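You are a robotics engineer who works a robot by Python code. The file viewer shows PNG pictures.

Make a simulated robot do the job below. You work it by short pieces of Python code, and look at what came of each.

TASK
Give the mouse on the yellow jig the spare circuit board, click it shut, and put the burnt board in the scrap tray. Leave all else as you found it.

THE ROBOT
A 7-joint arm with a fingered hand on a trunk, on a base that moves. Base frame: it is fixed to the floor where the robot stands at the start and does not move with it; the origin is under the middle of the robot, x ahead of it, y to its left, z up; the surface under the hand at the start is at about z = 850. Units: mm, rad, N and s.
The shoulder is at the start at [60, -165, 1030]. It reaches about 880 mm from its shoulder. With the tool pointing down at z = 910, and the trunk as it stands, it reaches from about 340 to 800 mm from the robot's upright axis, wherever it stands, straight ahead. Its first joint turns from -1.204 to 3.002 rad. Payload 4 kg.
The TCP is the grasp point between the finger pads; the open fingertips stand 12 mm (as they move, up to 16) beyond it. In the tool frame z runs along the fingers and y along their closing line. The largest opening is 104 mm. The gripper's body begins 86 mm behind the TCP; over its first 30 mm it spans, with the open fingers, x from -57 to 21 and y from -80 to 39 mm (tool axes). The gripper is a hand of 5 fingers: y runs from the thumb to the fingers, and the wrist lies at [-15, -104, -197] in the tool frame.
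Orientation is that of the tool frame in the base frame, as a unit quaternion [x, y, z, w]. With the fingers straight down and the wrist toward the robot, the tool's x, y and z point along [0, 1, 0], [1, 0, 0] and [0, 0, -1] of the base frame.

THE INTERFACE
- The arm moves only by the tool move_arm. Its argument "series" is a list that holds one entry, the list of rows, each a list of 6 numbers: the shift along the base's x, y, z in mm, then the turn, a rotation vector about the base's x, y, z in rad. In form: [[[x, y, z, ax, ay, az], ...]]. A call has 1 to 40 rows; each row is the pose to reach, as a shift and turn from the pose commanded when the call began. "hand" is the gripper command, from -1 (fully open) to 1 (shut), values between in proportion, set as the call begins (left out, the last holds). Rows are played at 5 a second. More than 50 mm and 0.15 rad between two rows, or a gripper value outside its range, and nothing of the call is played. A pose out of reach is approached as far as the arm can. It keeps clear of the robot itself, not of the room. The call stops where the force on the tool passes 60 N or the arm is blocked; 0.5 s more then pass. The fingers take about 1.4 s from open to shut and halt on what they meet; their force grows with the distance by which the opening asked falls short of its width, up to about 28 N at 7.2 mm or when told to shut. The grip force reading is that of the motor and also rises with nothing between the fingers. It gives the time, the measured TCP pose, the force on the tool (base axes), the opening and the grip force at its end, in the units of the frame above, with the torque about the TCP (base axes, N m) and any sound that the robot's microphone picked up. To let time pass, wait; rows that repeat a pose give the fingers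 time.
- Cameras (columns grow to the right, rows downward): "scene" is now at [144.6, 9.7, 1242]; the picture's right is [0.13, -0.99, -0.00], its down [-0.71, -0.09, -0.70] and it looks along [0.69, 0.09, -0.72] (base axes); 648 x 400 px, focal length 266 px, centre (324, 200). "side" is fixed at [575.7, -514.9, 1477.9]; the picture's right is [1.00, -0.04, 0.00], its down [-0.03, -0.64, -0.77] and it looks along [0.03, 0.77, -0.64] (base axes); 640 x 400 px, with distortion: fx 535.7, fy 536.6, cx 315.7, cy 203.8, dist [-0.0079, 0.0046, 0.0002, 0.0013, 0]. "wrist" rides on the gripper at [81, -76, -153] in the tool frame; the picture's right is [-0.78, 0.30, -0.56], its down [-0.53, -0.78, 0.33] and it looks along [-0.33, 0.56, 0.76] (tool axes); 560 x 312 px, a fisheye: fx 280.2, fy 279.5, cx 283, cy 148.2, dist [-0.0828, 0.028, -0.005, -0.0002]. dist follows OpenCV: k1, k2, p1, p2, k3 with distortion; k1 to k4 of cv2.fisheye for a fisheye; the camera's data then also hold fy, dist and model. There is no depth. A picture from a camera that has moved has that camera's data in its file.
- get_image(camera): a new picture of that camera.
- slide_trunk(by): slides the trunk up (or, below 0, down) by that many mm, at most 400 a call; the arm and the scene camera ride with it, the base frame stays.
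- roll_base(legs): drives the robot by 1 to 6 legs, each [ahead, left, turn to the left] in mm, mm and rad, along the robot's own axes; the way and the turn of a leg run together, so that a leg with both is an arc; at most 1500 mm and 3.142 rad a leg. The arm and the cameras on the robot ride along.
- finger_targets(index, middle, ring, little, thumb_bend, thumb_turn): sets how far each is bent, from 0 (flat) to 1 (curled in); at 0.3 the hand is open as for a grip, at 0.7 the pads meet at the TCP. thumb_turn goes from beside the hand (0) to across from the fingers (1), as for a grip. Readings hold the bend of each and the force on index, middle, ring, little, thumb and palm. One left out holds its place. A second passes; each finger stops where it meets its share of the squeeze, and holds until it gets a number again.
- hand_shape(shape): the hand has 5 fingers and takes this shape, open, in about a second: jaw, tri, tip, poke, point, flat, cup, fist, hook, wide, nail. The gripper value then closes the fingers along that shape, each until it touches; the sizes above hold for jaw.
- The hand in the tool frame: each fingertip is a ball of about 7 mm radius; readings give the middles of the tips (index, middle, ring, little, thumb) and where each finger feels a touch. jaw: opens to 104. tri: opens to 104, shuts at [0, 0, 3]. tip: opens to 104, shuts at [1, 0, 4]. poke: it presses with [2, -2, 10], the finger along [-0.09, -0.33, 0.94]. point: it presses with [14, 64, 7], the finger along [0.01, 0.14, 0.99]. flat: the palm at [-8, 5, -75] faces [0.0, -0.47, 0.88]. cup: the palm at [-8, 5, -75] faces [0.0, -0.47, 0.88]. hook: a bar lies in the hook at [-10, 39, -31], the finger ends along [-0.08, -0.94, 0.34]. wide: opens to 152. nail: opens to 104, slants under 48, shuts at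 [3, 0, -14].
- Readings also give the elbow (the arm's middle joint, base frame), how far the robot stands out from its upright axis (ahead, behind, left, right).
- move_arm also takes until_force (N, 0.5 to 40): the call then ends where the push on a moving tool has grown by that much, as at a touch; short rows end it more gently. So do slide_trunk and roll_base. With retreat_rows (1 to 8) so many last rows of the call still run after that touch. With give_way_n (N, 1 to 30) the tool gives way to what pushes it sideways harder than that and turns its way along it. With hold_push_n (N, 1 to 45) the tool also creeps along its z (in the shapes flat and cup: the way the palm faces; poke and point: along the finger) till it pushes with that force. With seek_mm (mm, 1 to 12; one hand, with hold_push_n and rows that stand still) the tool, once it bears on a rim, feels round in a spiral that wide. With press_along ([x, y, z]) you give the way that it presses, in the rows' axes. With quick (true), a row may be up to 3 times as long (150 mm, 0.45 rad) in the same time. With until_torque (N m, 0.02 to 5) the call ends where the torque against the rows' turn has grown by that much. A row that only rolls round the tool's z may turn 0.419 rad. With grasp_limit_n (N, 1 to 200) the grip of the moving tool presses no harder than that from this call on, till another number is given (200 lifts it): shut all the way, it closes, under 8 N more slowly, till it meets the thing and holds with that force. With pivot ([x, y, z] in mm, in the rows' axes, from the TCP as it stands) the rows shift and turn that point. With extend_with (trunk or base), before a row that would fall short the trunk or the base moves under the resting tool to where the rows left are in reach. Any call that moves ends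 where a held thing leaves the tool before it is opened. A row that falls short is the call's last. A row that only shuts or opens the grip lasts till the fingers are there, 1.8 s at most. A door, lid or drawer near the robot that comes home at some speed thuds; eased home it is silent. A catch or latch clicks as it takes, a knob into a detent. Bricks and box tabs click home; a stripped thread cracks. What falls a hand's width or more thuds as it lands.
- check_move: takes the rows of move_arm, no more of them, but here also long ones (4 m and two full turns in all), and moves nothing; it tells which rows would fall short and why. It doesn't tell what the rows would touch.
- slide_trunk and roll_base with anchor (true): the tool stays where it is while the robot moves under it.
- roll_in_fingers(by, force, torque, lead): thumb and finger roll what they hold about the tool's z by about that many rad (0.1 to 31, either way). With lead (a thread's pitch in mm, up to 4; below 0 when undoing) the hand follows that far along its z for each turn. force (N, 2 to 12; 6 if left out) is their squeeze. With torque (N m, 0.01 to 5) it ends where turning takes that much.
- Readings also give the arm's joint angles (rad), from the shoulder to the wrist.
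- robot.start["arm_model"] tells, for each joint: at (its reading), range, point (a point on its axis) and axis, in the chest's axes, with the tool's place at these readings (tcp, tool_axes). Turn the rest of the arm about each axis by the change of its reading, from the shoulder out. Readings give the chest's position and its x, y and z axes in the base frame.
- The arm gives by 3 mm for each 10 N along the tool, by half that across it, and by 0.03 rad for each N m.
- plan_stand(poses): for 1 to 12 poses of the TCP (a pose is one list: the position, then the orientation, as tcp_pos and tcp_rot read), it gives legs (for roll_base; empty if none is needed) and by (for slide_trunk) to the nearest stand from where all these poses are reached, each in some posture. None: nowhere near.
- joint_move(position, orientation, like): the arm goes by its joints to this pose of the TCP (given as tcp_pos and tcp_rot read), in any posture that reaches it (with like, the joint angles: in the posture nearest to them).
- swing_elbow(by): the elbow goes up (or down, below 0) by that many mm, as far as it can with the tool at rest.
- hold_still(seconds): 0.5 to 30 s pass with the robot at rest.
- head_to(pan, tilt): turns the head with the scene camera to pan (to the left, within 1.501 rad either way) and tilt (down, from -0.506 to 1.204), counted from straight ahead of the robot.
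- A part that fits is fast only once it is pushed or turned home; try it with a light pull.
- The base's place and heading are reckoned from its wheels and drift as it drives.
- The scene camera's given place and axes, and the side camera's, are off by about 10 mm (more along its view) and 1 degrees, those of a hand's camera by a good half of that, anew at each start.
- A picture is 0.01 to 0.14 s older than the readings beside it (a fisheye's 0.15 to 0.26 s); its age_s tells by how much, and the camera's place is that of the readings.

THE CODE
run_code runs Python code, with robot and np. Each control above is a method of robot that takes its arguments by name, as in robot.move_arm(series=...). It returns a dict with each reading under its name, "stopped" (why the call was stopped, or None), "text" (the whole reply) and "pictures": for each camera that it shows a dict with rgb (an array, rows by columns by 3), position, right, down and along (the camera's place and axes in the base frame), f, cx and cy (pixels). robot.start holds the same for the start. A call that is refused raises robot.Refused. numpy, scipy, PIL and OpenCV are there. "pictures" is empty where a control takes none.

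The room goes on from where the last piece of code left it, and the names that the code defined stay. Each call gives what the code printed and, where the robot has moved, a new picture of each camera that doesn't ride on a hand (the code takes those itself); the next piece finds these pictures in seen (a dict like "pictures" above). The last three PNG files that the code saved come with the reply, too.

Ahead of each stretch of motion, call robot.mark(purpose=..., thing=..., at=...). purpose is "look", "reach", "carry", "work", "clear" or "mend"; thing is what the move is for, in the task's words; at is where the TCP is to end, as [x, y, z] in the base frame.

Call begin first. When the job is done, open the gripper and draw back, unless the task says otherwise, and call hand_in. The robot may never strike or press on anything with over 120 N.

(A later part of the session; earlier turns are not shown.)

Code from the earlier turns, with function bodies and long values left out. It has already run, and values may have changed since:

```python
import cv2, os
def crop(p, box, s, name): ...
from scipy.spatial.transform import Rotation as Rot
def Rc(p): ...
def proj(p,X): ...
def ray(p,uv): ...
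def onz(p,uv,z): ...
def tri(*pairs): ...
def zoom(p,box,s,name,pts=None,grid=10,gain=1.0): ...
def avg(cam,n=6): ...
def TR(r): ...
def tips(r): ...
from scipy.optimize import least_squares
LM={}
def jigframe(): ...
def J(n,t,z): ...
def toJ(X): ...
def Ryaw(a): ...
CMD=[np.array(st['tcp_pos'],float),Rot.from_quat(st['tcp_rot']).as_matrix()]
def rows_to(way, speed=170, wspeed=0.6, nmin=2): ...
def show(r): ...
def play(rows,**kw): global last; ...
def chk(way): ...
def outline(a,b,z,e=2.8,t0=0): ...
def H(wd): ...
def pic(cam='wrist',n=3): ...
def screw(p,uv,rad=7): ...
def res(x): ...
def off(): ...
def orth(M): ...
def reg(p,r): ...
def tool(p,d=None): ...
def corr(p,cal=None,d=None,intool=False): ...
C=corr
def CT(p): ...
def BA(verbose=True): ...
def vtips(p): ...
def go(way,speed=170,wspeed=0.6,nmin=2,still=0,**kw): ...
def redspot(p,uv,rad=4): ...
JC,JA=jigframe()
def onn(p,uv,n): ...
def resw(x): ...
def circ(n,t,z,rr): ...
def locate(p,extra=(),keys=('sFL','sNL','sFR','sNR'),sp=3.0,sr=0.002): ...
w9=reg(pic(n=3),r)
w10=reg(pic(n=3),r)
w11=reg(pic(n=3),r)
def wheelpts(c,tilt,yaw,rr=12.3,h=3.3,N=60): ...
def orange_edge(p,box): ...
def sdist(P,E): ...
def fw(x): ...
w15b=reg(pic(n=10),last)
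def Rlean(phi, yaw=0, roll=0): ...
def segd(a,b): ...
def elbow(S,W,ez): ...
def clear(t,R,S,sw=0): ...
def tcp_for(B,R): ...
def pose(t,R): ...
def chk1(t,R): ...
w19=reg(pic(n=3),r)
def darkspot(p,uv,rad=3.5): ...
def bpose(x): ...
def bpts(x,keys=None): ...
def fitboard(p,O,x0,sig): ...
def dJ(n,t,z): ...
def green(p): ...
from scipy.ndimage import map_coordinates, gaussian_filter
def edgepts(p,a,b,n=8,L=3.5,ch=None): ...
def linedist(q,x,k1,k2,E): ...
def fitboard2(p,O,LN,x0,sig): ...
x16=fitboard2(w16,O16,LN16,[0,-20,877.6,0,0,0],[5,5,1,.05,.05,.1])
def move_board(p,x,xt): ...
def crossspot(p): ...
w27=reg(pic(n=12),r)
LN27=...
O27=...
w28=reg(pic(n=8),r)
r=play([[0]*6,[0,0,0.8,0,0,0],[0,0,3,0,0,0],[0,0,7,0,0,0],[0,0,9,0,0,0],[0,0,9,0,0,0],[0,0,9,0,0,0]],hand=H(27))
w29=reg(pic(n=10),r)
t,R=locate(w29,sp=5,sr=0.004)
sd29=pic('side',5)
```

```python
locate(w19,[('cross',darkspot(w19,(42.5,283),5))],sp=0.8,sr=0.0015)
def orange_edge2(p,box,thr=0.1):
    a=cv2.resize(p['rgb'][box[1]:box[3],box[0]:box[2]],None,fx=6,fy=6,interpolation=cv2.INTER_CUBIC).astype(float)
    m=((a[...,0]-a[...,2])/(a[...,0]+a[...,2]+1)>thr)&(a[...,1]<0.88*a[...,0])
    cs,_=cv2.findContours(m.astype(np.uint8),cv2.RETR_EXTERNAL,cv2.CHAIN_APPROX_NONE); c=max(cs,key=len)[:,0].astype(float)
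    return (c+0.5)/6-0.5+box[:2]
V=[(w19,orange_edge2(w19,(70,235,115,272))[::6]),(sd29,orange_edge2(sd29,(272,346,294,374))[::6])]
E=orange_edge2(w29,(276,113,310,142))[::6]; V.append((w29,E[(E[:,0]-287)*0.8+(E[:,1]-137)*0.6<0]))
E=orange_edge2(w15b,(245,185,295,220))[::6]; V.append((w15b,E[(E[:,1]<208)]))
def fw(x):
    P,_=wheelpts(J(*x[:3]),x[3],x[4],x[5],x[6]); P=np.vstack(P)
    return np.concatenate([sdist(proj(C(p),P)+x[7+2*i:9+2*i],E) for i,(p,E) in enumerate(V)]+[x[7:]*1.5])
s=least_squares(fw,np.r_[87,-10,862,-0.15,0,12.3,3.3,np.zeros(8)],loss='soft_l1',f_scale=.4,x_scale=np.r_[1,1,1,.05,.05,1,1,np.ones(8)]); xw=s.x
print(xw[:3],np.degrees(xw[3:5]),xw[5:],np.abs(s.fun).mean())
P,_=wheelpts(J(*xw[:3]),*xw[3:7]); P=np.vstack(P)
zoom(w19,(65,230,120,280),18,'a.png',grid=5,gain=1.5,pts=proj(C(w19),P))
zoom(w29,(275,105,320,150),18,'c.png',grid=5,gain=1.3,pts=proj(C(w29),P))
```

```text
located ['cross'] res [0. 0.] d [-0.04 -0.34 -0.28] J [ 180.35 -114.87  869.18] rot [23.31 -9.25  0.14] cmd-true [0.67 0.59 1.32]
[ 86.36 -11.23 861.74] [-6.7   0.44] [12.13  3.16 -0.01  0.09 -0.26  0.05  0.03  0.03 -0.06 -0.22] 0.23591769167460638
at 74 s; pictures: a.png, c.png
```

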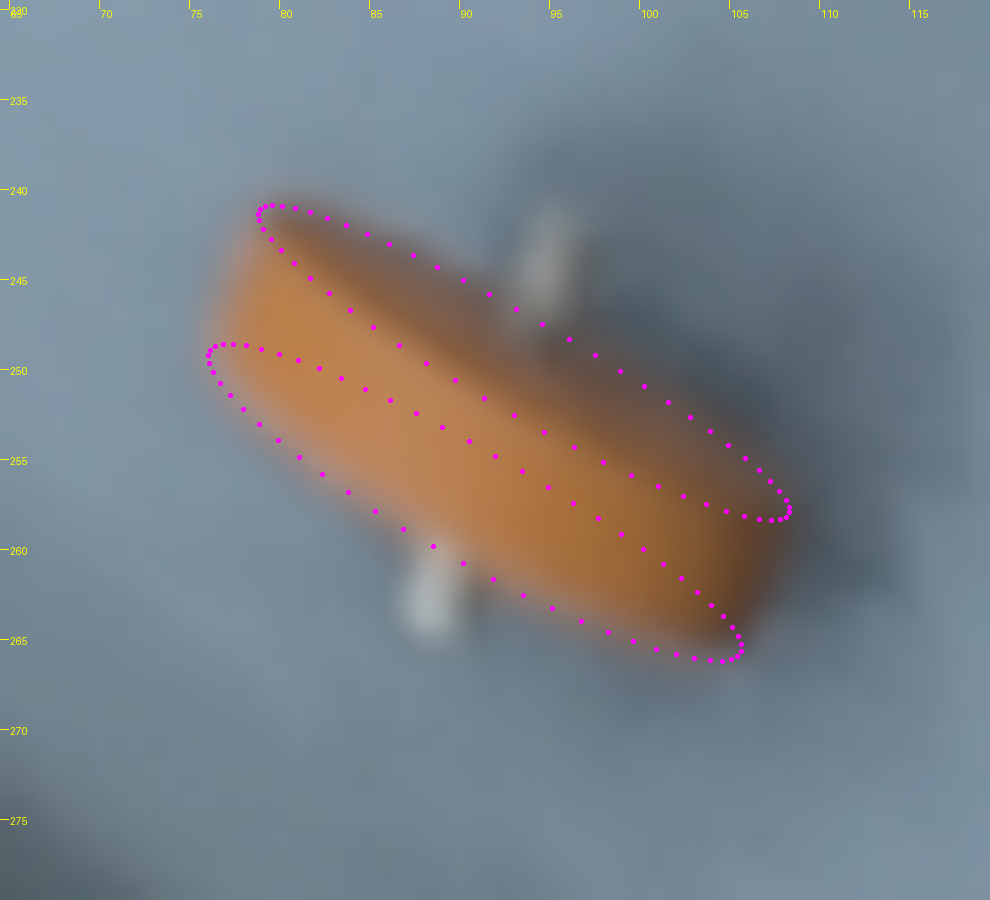

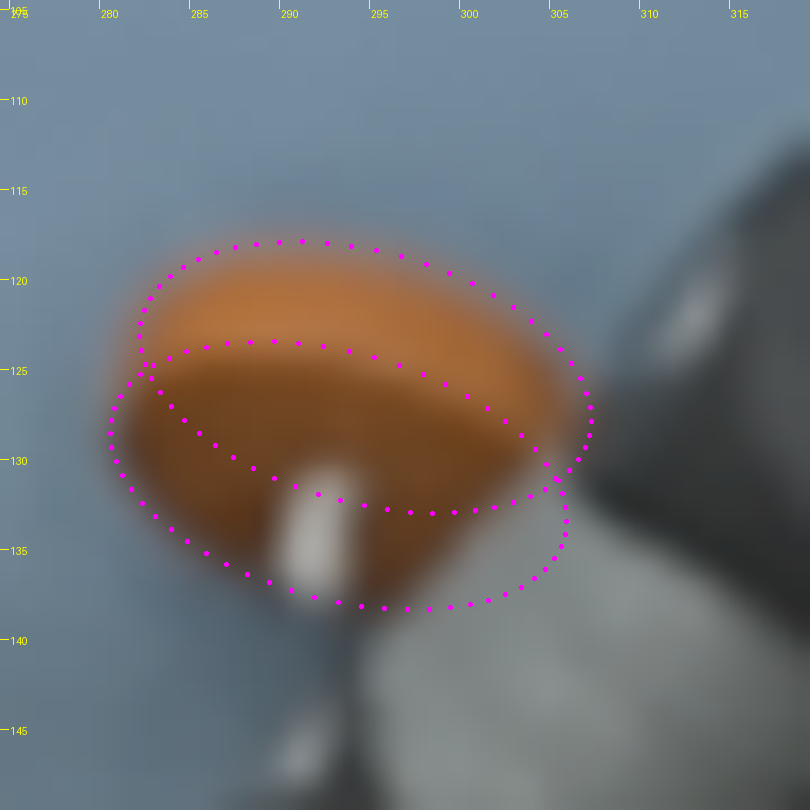

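```python
CMD[0],CMD[1]=[a.copy() for a in tool(w29)]
TW=J(88.0,-11.3,875.1)
robot.mark(purpose='reach',thing='scroll wheel',at=TW.round(0).tolist())
r=go([(J(3,-19,917),None),(J(45,-14,925),Rlean(np.radians(15))),(J(86,-11.3,903),Ryaw(JA)),(TW+[0,0,4],None)],speed=110,still=2)
w30=reg(pic(n=8),r); t,R=locate(w30,[('cross',darkspot(w30,proj(C(w30),LM['cross'])[0]+[0,0],5.5))],sp=3,sr=0.002)
print(toJ(vtips(w30))[[0,4]])
zoom(w30,(230,150,320,245),10,'a.png',grid=5,gain=1.5,pts=np.vstack([proj(C(w30),P[::2]),proj(C(w30),vtips(w30)[[0,4]])]))
sd30=pic('side',5)
zoom(sd30,(190,295,265,375),12,'b.png',grid=5,gain=1.3)
```

```text
t 76.1 stop None | tcp [ 550.8 -103.2  878. ] J [ 87.16 -11.58 878.  ] rot [0.22 0.29 0.33] F [-0.3, -0.1, 0.3] M [-0.01, 0.0, -0.01] w 28.3 gf 0.0 ff [0.0, 0.0, 0.0, 0.1, 0.0, 0.0] elbow [279.0, -344.8, 1024.7] q [1.52, 1.019, -1.365, 2.084, 0.988, -1.613, 1.368]
   mean force [0.45, 0.14, -0.34]
   joints allow a turn about the tool's z of [2.094, -4.014]
located ['sFL', 'sFR', 'cross'] res [-0.1 -0.  -0.1  0.   0.2 -0. ] d [ 1.    1.05 -0.24] J [ 87.2  -10.09 877.57] rot [0.24 0.26 0.22] cmd-true [ 0.3  -1.42  1.53]
[[107.88  -9.8  873.75]
 [ 65.68  -9.47 874.99]]
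at 76 s; pictures: scene, side, a.png, b.png
```

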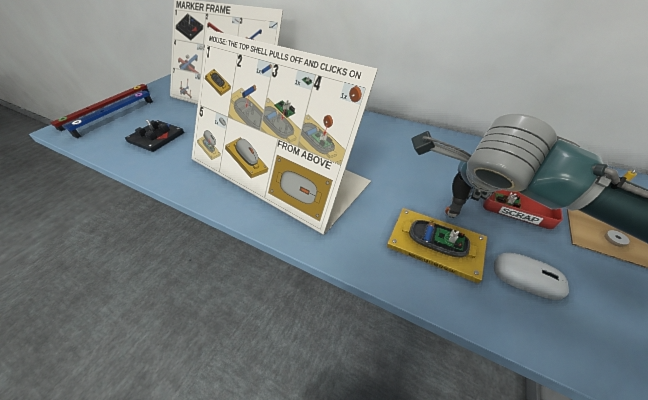

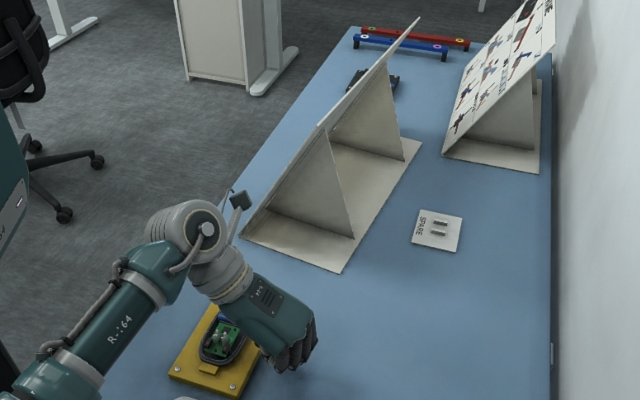

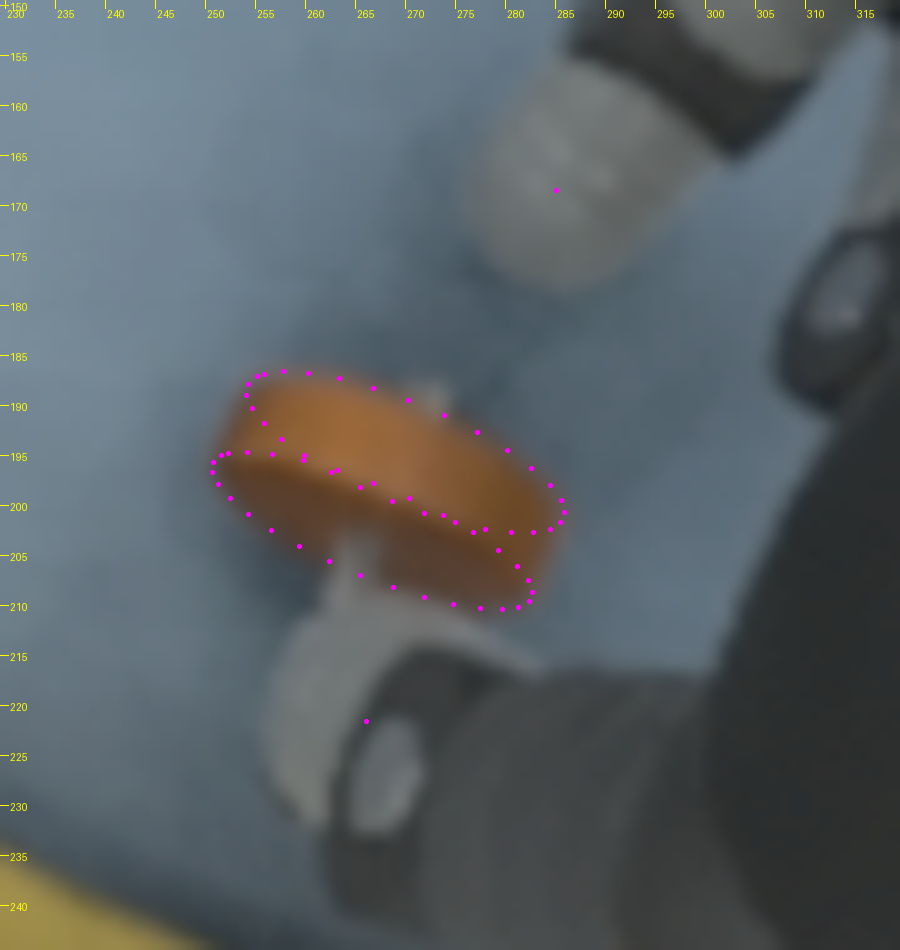

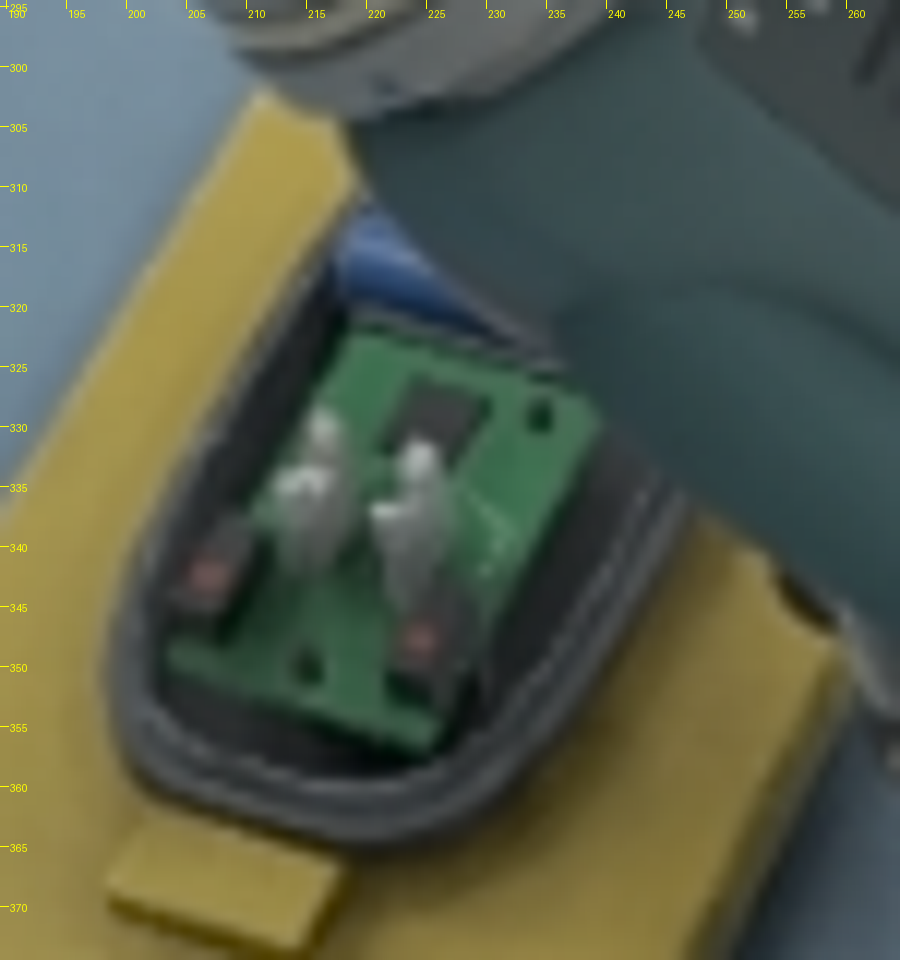

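```python
CMD[0],CMD[1]=[a.copy() for a in tool(w30)]
r=go([(TW+dJ(0,-0.2,-0.2),Ryaw(JA))],speed=15,hand=H(19))
r=play([[0]*6]*4,hand=1.0,grasp_limit_n=6)
print(r['fingertips'])
w31=reg(pic(n=10),r); t,R=locate(w31,[('cross',darkspot(w31,proj(C(w31),LM['cross'])[0],5.5))],sp=3,sr=0.002)
zoom(w31,(240,165,305,230),14,'a.png',grid=5,gain=1.5)
zoom(w10,(240,165,305,230),14,'b.png',grid=5,gain=1.5)
```

```text
t 77.0 stop None | tcp [ 552.9 -105.3  876.1] J [ 89.88 -12.77 876.1 ] rot [-0.15 -0.38  0.23] F [0.2, 0.5, 0.2] M [-0.02, -0.03, -0.03] w 24.1 gf 0.1 ff [0.0, 0.0, 0.1, 0.1, 0.1, 0.0] elbow [277.7, -345.9, 1025.6] q [1.515, 1.021, -1.368, 2.087, 0.97, -1.607, 1.37]
   joints allow a turn about the tool's z of [2.094, -4.014]
t 78.9 stop None | tcp [ 552.7 -105.3  875.9] J [ 89.69 -12.85 875.9 ] rot [-0.15 -0.38  0.23] F [0.5, 0.0, 0.7] M [0.02, 0.01, 0.0] w 2.9 gf 6.3 ff [5.3, 0.0, 0.0, 0.0, 5.3, 0.1] elbow [277.7, -345.9, 1025.6] q [1.513, 1.023, -1.368, 2.089, 0.97, -1.607, 1.372]
   mean force [-0.03, -0.05, 0.31]
   touch [[1.4, 4.1, 4.1], None, None, None, [0.0, -2.7, 2.8]]
   joints allow a turn about the tool's z of [2.094, -4.014]
[[1.3, 9.2, 3.8], [-8.9, -2.7, -54.0], [-25.0, -5.9, -61.9], [-36.4, -7.3, -67.9], [0.3, -8.2, 3.2]]
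located ['sFR', 'cross'] res [-0.1  0.2  0.1 -0.1] d [ 0.23  1.96 -0.58] J [ 88.58 -11.16 875.19] rot [-0.18 -0.4   0.09] cmd-true [-0.66 -0.1  -0.29]
at 79 s; pictures: scene, side, a.png, b.png
```

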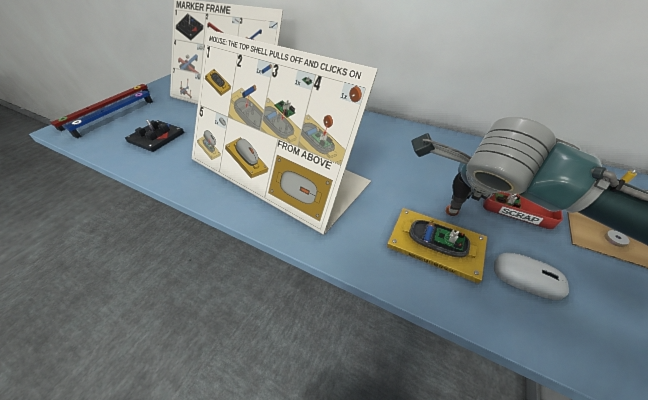

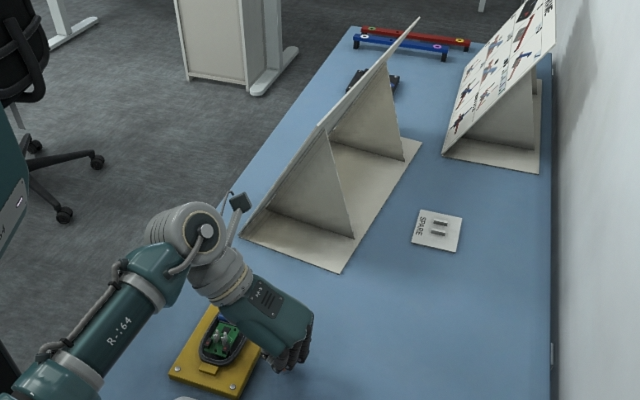

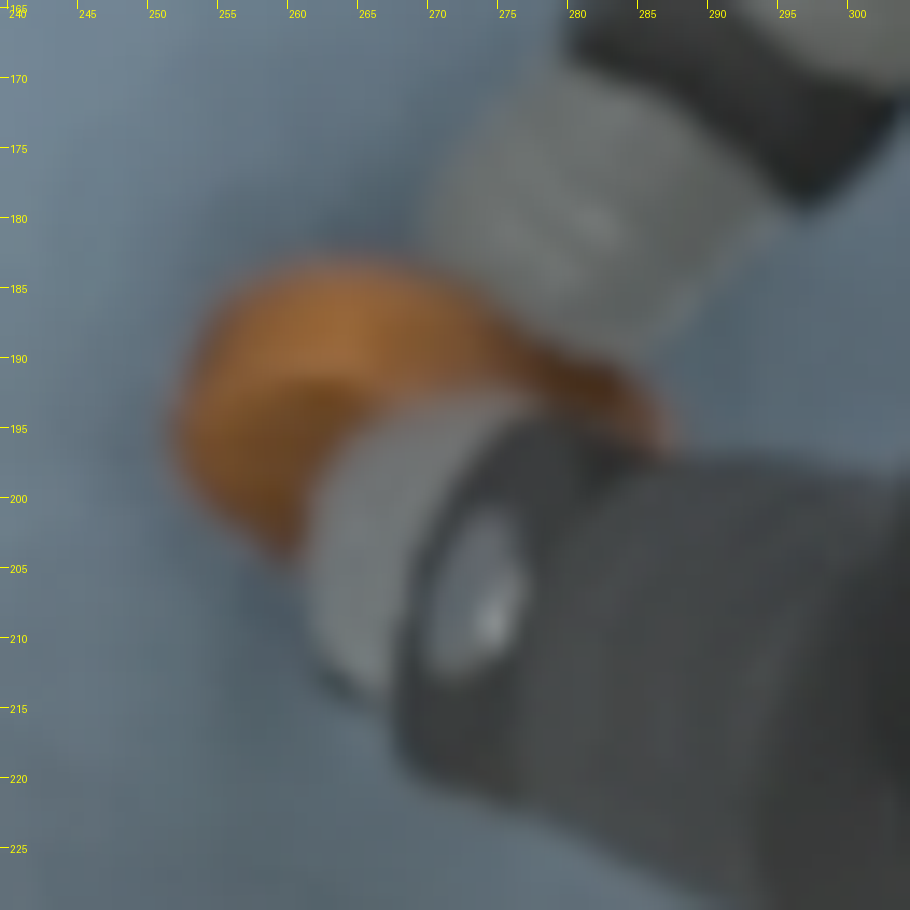

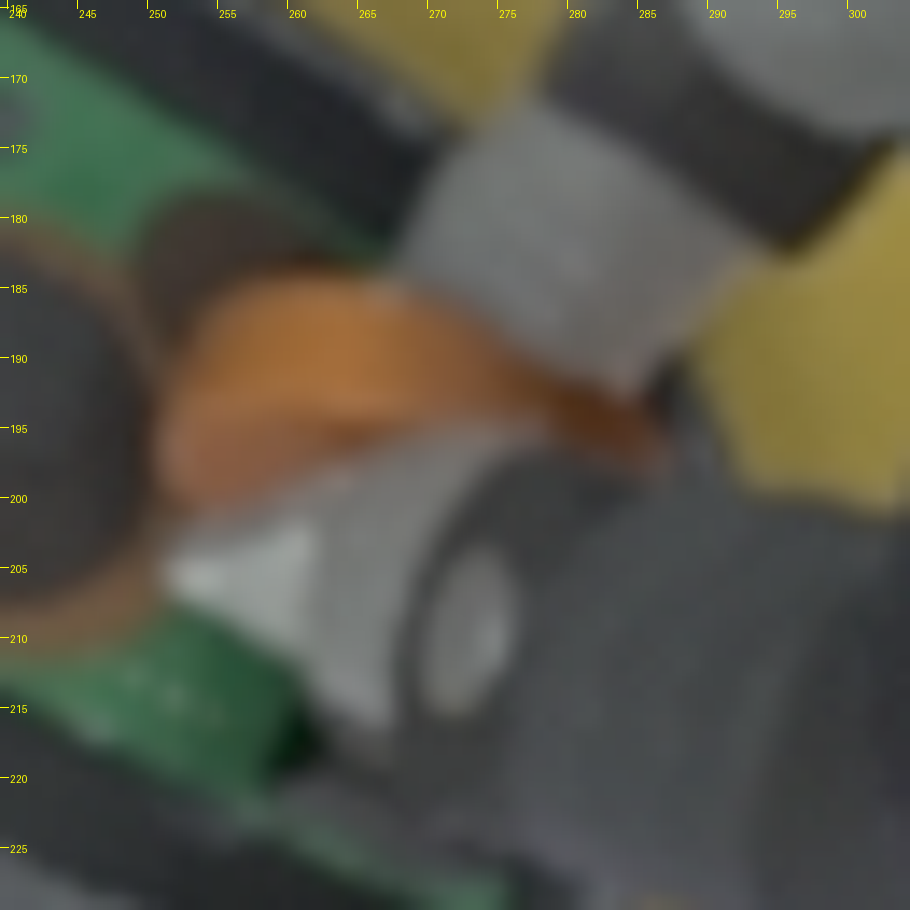

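```python
CMD[0],CMD[1]=[a.copy() for a in tool(w31)]
c=toJ(CMD[0])
robot.mark(purpose='carry',thing='scroll wheel',at=J(-0.5,-20,904).round(0).tolist())
r=go([(J(c[0]-2,c[1],905),None),(J(50,-16,932),None),(J(6,-20,932),None),(J(-0.5,-20.2,923),None)],speed=100,still=2)
print(r['fingertips'])
w32=reg(pic(n=12),r); t,R=locate(w32,sp=3,sr=0.002)
zoom(w32,(215,160,305,240),12,'a.png',grid=5,gain=1.5)
sc32=pic('scene',8); zoom(sc32,(425,205,480,255),18,'b.png',grid=5,gain=1.3)
```

```text
t 81.1 stop None | tcp [465.3 -82.5 924.4] J [  0.01 -23.54 924.4 ] rot [-0.15 -0.38  0.23] F [0.7, 0.4, -0.7] M [-0.02, 0.01, 0.01] w 3.0 gf 5.9 ff [5.2, 0.0, 0.1, 0.0, 5.1, 0.0] elbow [264.3, -351.0, 1047.8] q [1.662, 1.059, -1.304, 2.347, 1.176, -1.815, 1.534]
   mean force [-0.33, -0.06, 0.06]
   touch [[1.5, 4.6, 3.7], None, None, None, [0.0, -3.0, 3.4]]
   joints allow a turn about the tool's z of [1.745, -4.363]
[[1.3, 9.2, 3.8], [-8.3, -1.8, -58.4], [-24.5, -4.3, -65.4], [-37.2, -5.9, -71.4], [0.3, -8.2, 3.2]]
located ['sFL', 'sNL', 'sFR', 'sNR'] res [ 0.4  0.7 -0.1  0.4  0.5 -2.2 -0.7  1. ] d [1.51 1.89 0.42] J [ -0.26 -20.59 924.16] rot [-0.42 -0.51  0.6 ] cmd-true [-0.08  0.45 -1.16]
at 81 s; pictures: scene, side, a.png, b.png
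```

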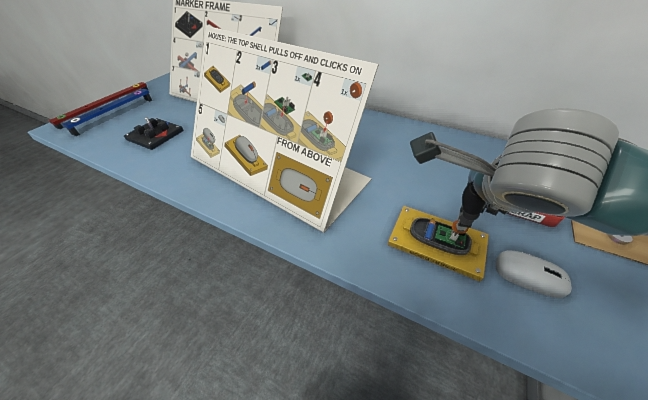

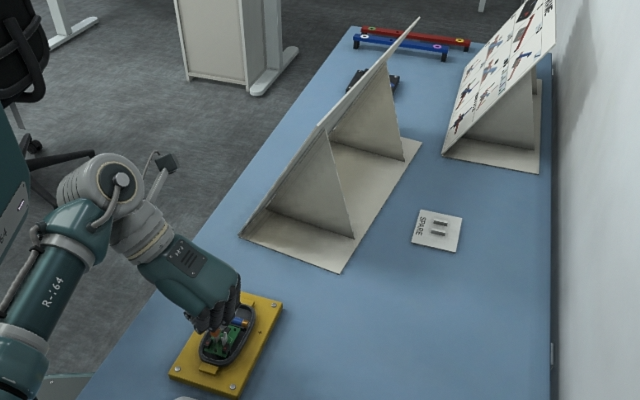

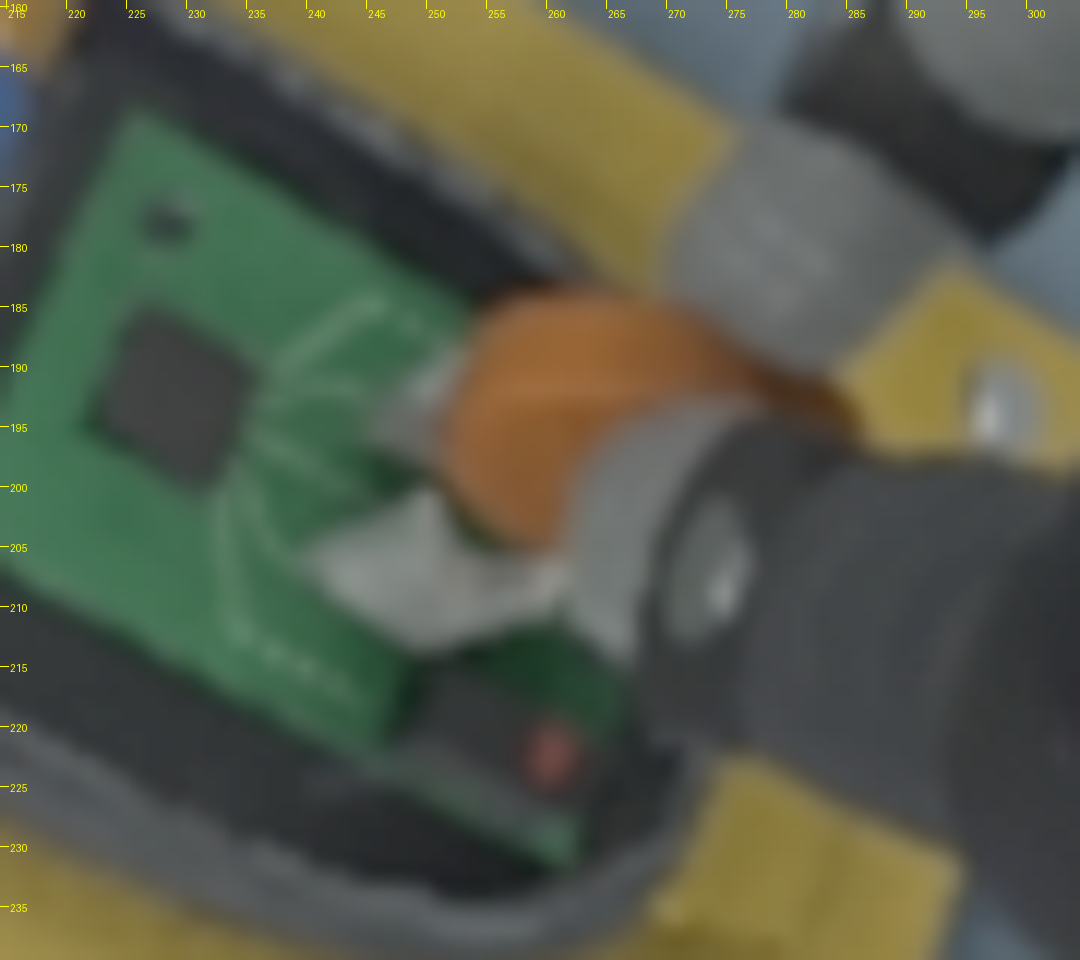

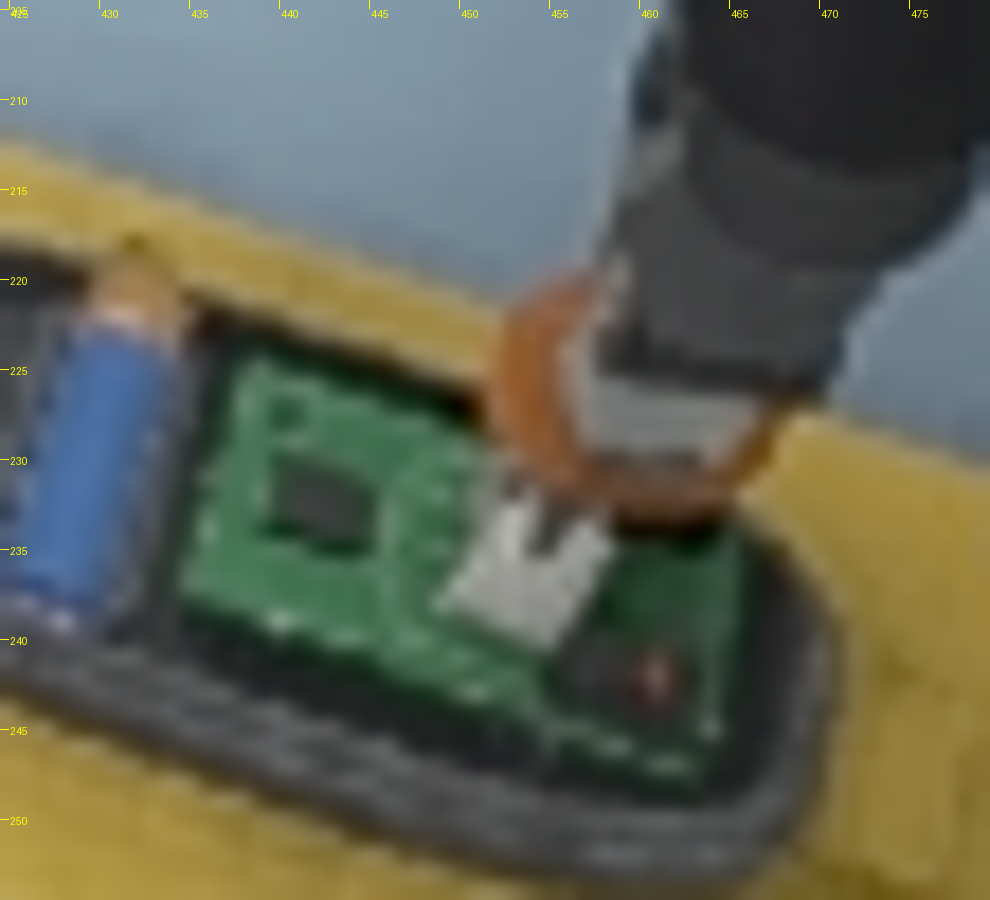

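```python
w32['d']=np.zeros(6)
t,R=locate(w32,[('rN',redspot(w32,(260.4,222.5)))],keys=('sFL','sNL','sNR'),sp=3,sr=0.002)
t,R=locate(w32,keys=('sFL','sNL','sNR'),sp=3,sr=0.002)
def fitwheel(p,sil,ridge,x0,sig):
    x0=np.array(x0,float)
    def f(x):
        P,_=wheelpts(J(*x[:3]),x[3],x[4],12.15,3.2,120); a=proj(C(p),P[0]); b=proj(C(p),P[1])
        return np.r_[sdist(np.vstack([a,b]),np.array(sil))/0.4,sdist(a,np.array(ridge))/0.6,(x-x0)/sig]
    s=least_squares(f,x0,x_scale=[1,1,1,.05,.05]); cov=np.linalg.inv(s.jac.T@s.jac); sd_=np.sqrt(np.diag(cov))
    print('wheel',s.x[:3],np.degrees(s.x[3:]),'sd',sd_[:3],np.degrees(sd_[3:]),'res',s.fun[:len(sil)+len(ridge)].round(1)); return s.x
def oedge(p,pts,c):
    a=p['rgb'].astype(float); ch=gaussian_filter(a[...,0]-a[...,1],0.5); out=[]
    for q in pts:
        q=np.array(q,float); d=(q-c)*[0.4,1]; d/=np.linalg.norm(d); s=np.linspace(-2.5,2.5,51); Pq=q+np.outer(s,d)
        g=map_coordinates(ch,[Pq[:,1],Pq[:,0]],order=3); gr=np.clip(-np.gradient(g),0,None); wt=np.clip(gr-0.5*gr.max(),0,None); out.append(q+d*(s*wt).sum()/wt.sum())
    return out
sil32=oedge(w32,[(258,204.3),(254,201.5),(251.3,196),(252.5,190),(256,185.3),(261,183.7),(266,184.3),(284,191.5),(286,195)],np.array([268,196]))
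x32=fitwheel(w32,sil32,[(256,192.3),(260,191.8),(264,192)],[0,-20,toJ(t)[2]-13.5,0,0],[5,5,0.6,.08,.15])
sil11=oedge(w11,[(253,200.5),(250.7,196),(252,190),(256,186),(261,184.5),(266,185),(284,193.5)],np.array([268,196]))
x11=fitwheel(w11,sil11,[(256,194),(260,193.7),(264,194)],[0,-20,toJ(tool(w11)[0])[2]-13.6,0,0],[5,5,0.6,.08,.15]); print(toJ(tool(w11)[0])-x11[:3],toJ(t)-x32[:3])
sil9=oedge(w9,[(252,195),(253.5,189.5),(257,184.3),(262,182.8),(267,183.3),(279,187.5),(288,197),(286,205.5),(281,209.3)],np.array([269,196]))
x9=fitwheel(w9,sil9,[(256,192),(260,191.6),(264,192),(272,194.3),(278,197)],[0,-20,890.7,0,0],[5,5,0.3,.08,.15])
sd32=pic('side',6)
P,_=wheelpts(J(*x32[:3]),x32[3],x32[4],12.15,3.2); P=np.vstack(P)
zoom(sd32,(195,310,245,360),20,'a.png',grid=5,gain=1.8,pts=proj(C(sd32),P[::2]))
zoom(w32,(235,170,300,225),16,'b.png',grid=5,gain=1.5,pts=np.vstack([proj(C(w32),P[::2]),proj(C(w32),bpts(np.r_[0.4,-20.3,877.4,0,0,0],['tNB','tNF','tFB','rN']))]))
```

```text
located ['sFL', 'sNL', 'sNR', 'rN'] res [ 0.1 -0.2  0.   0.1  0.2 -0.2 -0.3  0.2] d [ 0.71  1.68 -0.43] J [ -0.93 -21.08 923.31] rot [-0.21 -0.47  0.2 ] cmd-true [ 0.72  0.66 -0.31]
located ['sFL', 'sNL', 'sNR'] res [ 0.  -0.1 -0.1  0.1 -0.  -0.1] d [ 0.77  1.62 -0.2 ] J [ -0.85 -21.11 923.54] rot [-0.2  -0.45  0.23] cmd-true [ 0.66  0.72 -0.54]
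wheel [ -1.17 -21.37 910.4 ] [4.24 2.26] sd [0.35 0.29 0.58] [1.   1.62] res [ 0.5  0.3 -0.   1.5 -0.   0.4 -0.9 -1.8  3.5  0.4  0.5  0.5]
wheel [  0.07 -20.14 898.68] [1.68 1.07] sd [0.39 0.29 0.6 ] [1.32 1.7 ] res [ 0.  -0.7  0.5 -0.   0.2  1.1 -0.6 -0.7 -0.4 -0. ]
[ 1.13  0.38 13.6 ] [ 0.32  0.26 13.14]
wheel [  0.06 -20.1  890.8 ] [ 1.26 -0.08] sd [0.25 0.2  0.29] [1.43 1.07] res [ 1.2  0.   0.   0.7  0.7  0.3  0.1  1.4  0.1 -0.3 -0.3 -0.3 -0.6 -0.4]
at 81 s; pictures: a.png, b.png
```

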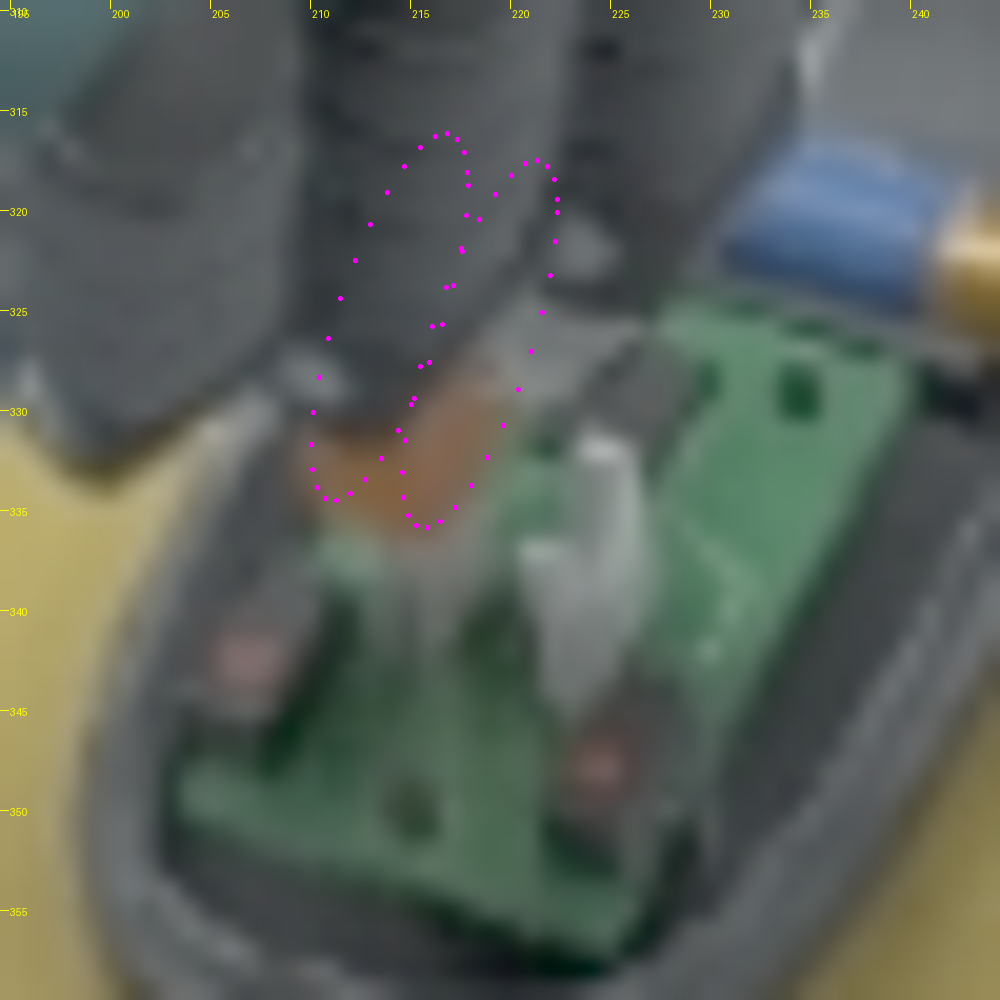

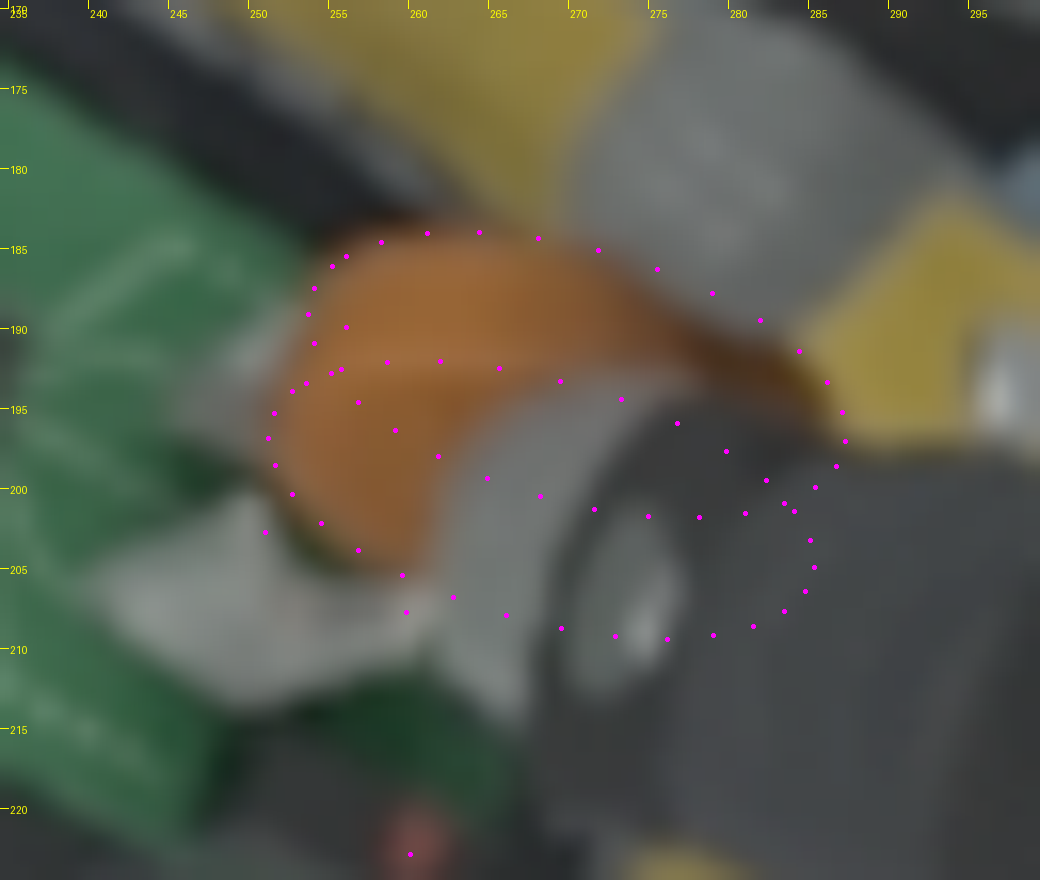

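```python
def move_wheel(p,x,xt):
    t,R=tool(p); _,R1=wheelpts(J(*x[:3]),x[3],x[4]); _,R2=wheelpts(J(*xt[:3]),xt[3],xt[4]); D=R2@R1.T
    return J(*xt[:3])+D@(t-J(*x[:3])), D@R
WT=np.r_[0.35,-20.45,908.5,np.radians([1.5,0.4])]
tt,Rt=move_wheel(w32,x32,WT)
CMD[0],CMD[1]=[a.copy() for a in tool(w32)]
dr=Rot.from_matrix(Rt@CMD[1].T).as_rotvec(); dp=tt-CMD[0]
rows=[np.r_[dp*0.6,dr*0.6],np.r_[dp,dr]]+[np.r_[dp+[0,0,-z],dr] for z in [1,2.5,4,6,8,9.5,9.5,9.5]]
r=play(rows,until_force=2.0)
w33=reg(pic(n=12),r); t,R=locate(w33,keys=('sFL','sNL','sNR'),sp=3,sr=0.002); print(toJ(tt))
zoom(w33,(235,170,300,225),16,'a.png',grid=5,gain=1.5)
zoom(w11,(235,170,300,225),16,'b.png',grid=5,gain=1.5)
sd33=pic('side',6); zoom(sd33,(195,310,245,360),20,'c.png',grid=5,gain=1.8)
```

```text
t 83.3 stop None | tcp [465.8 -80.1 912.7] J [ -0.41 -21.13 912.7 ] rot [-1.34 -2.72 -2.09] F [0.4, -0.4, 0.6] M [0.01, 0.0, -0.02] w 3.0 gf 6.2 ff [5.1, 0.0, 0.0, 0.0, 5.1, 0.0] elbow [268.1, -350.4, 1042.9] q [1.637, 1.042, -1.332, 2.379, 1.096, -1.84, 1.602]
   mean force [0.02, -0.55, -0.05]
   touch [[1.0, 3.6, 3.7], None, None, None, [-0.4, -3.1, 3.6]]
   joints allow a turn about the tool's z of [1.745, -4.363]
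located ['sFL', 'sNL', 'sNR'] res [ 0.  -0.1  0.   0.1 -0.  -0.1] d [ 1.28  1.53 -0.33] J [ -0.07 -19.63 912.27] rot [-1.32 -2.76 -2.  ] cmd-true [-0.1  -0.58 -0.14]
[  0.05 -20.2  921.64]
at 83 s; pictures: scene, side, a.png, b.png, c.png
```

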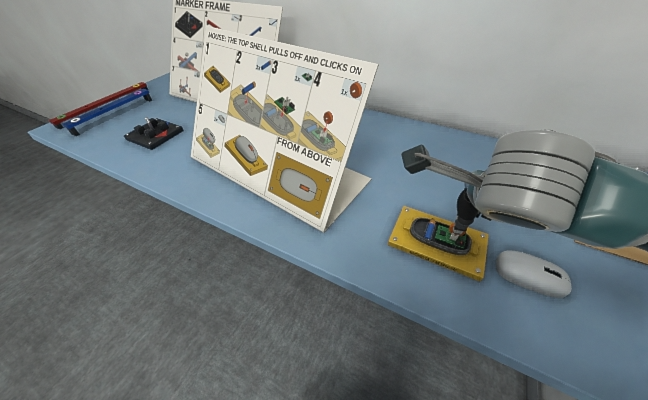

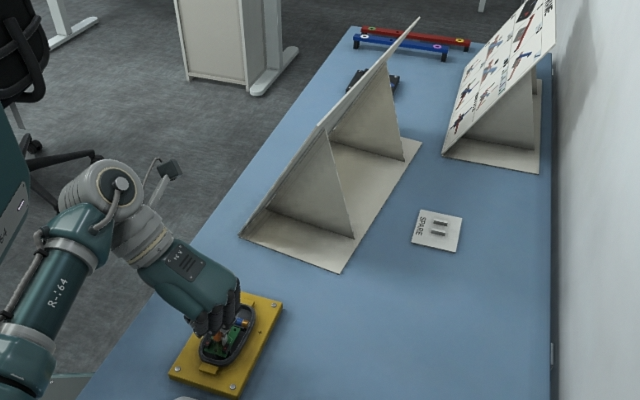

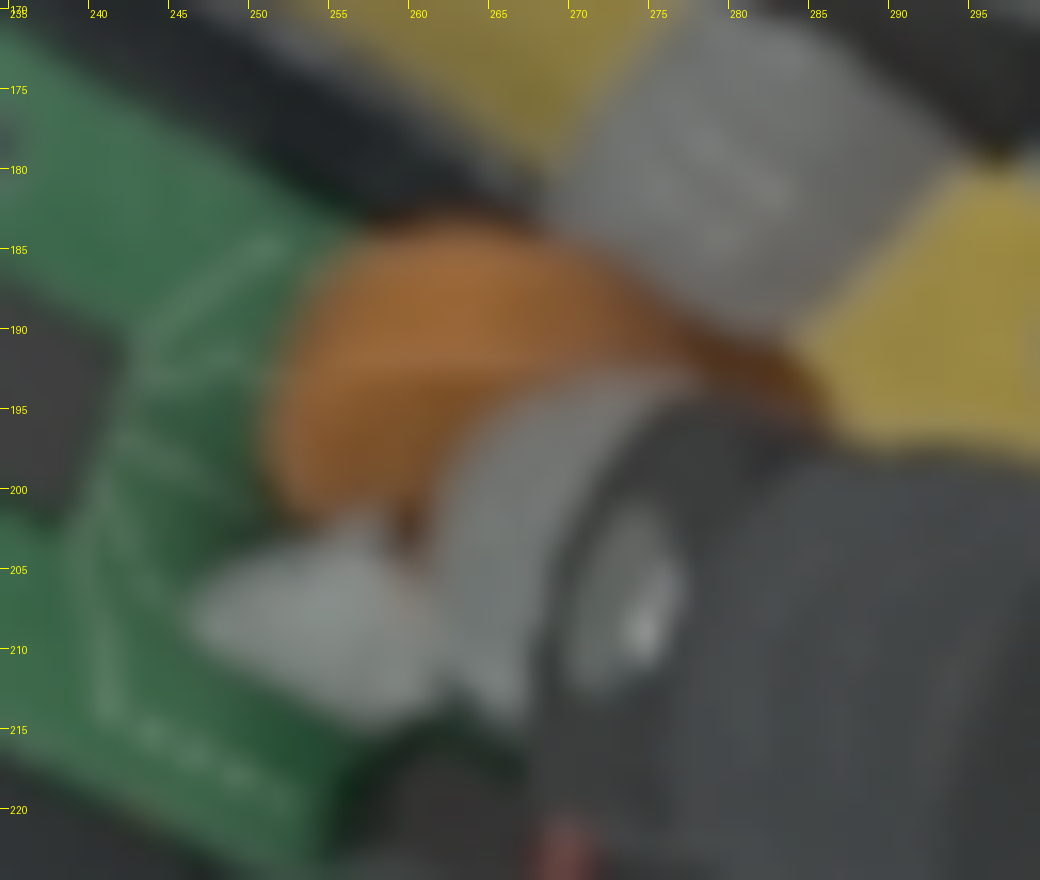

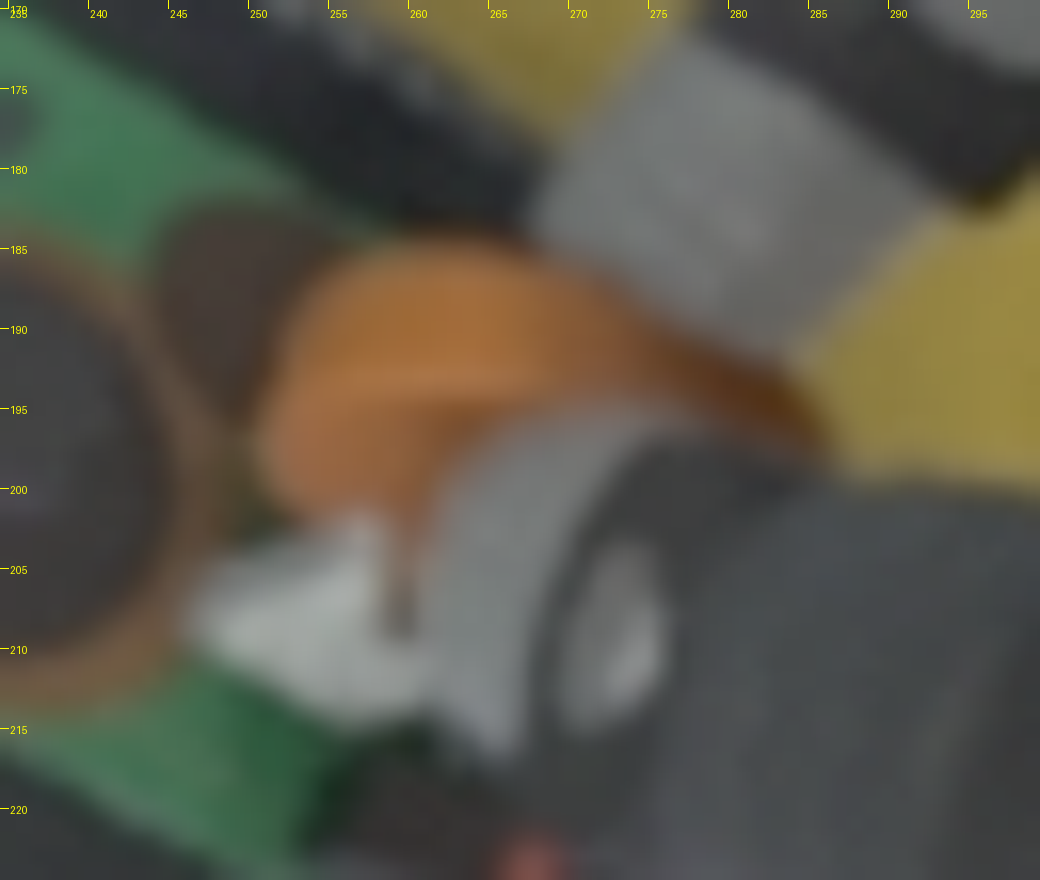

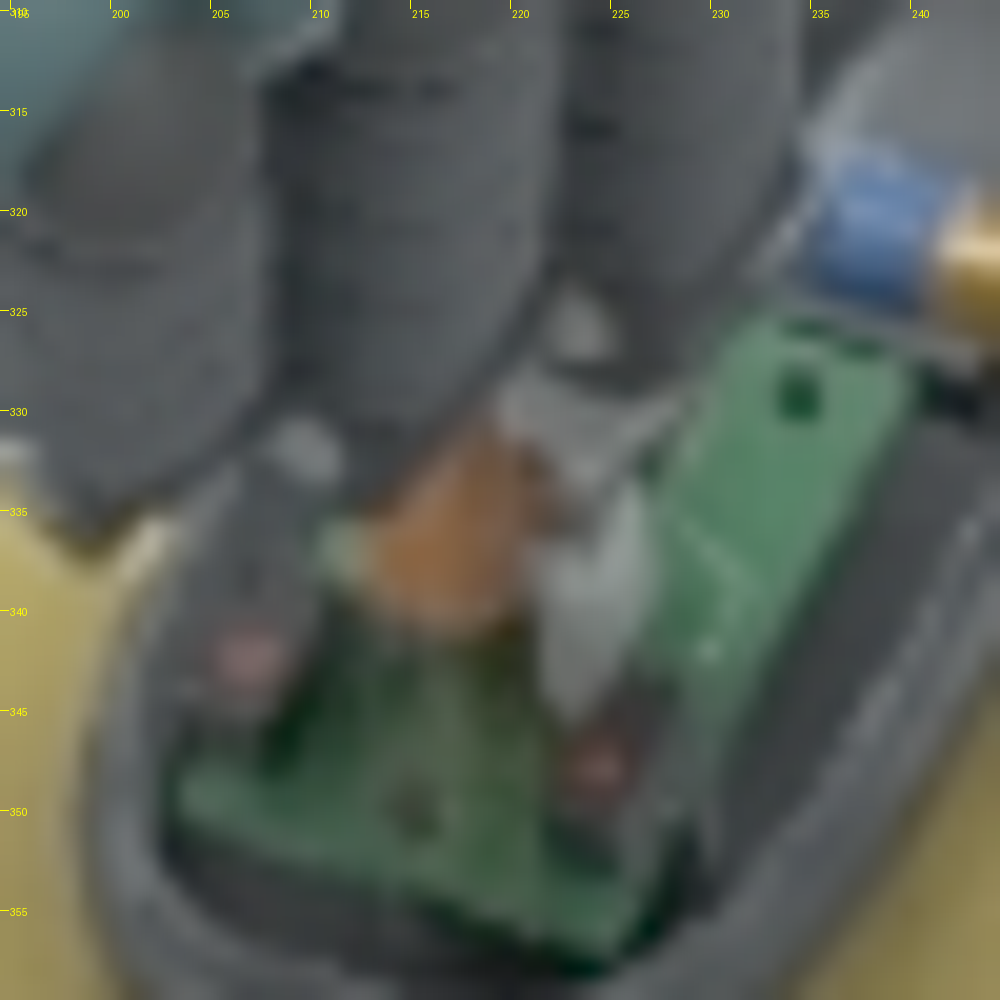

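```python
CMD[0],CMD[1]=[a.copy() for a in tool(w33)]
rows=[np.r_[dJ(0,-0.4,-z),0,0,0] for z in [1.2,2.4,3.6,4.8,5.8,6.6,7.3,7.9,8.5,9.0,9.5,10]]
r=play(rows,until_force=1.8)
w34=reg(pic(n=12),r); t,R=locate(w34,keys=('sFL','sNL','sNR'),sp=3,sr=0.002)
zoom(w34,(235,170,300,225),16,'a.png',grid=5,gain=1.5)
zoom(w10,(235,170,300,225),16,'b.png',grid=5,gain=1.5)
```

```text
t 86.5 stop stopped in row 12: the force on the tool changed by as much as was asked; the commanded pose now lies on the row's line, as far along as the tool got | tcp [466.4 -81.1 905.5] J [  0.52 -21.84 905.5 ] rot [-1.34 -2.72 -2.09] F [-0.2, -0.5, 0.2] M [0.01, -0.01, 0.0] w 3.0 gf 6.3 ff [5.4, 0.0, 0.0, 0.0, 5.3, 0.0] elbow [269.6, -348.8, 1040.3] q [1.618, 1.049, -1.339, 2.388, 1.073, -1.829, 1.607]
   touch [[0.2, 4.3, 3.3], None, None, None, [0.0, -3.0, 3.4]]
   joints allow a turn about the tool's z of [1.396, -4.363]
   stopped in row 12 the force on the tool changed by as much as was asked; the commanded pose now lies on the row's line, as far along as the tool got
located ['sFL', 'sNL', 'sNR'] res [ 0.  -0.  -0.   0.1 -0.  -0. ] d [ 0.74  1.22 -0.48] J [ -0.29 -20.62 904.27] rot [-1.35 -2.8  -2.02] cmd-true [ 0.31 -1.43  1.23]
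at 86 s; pictures: scene, side, a.png, b.png
```

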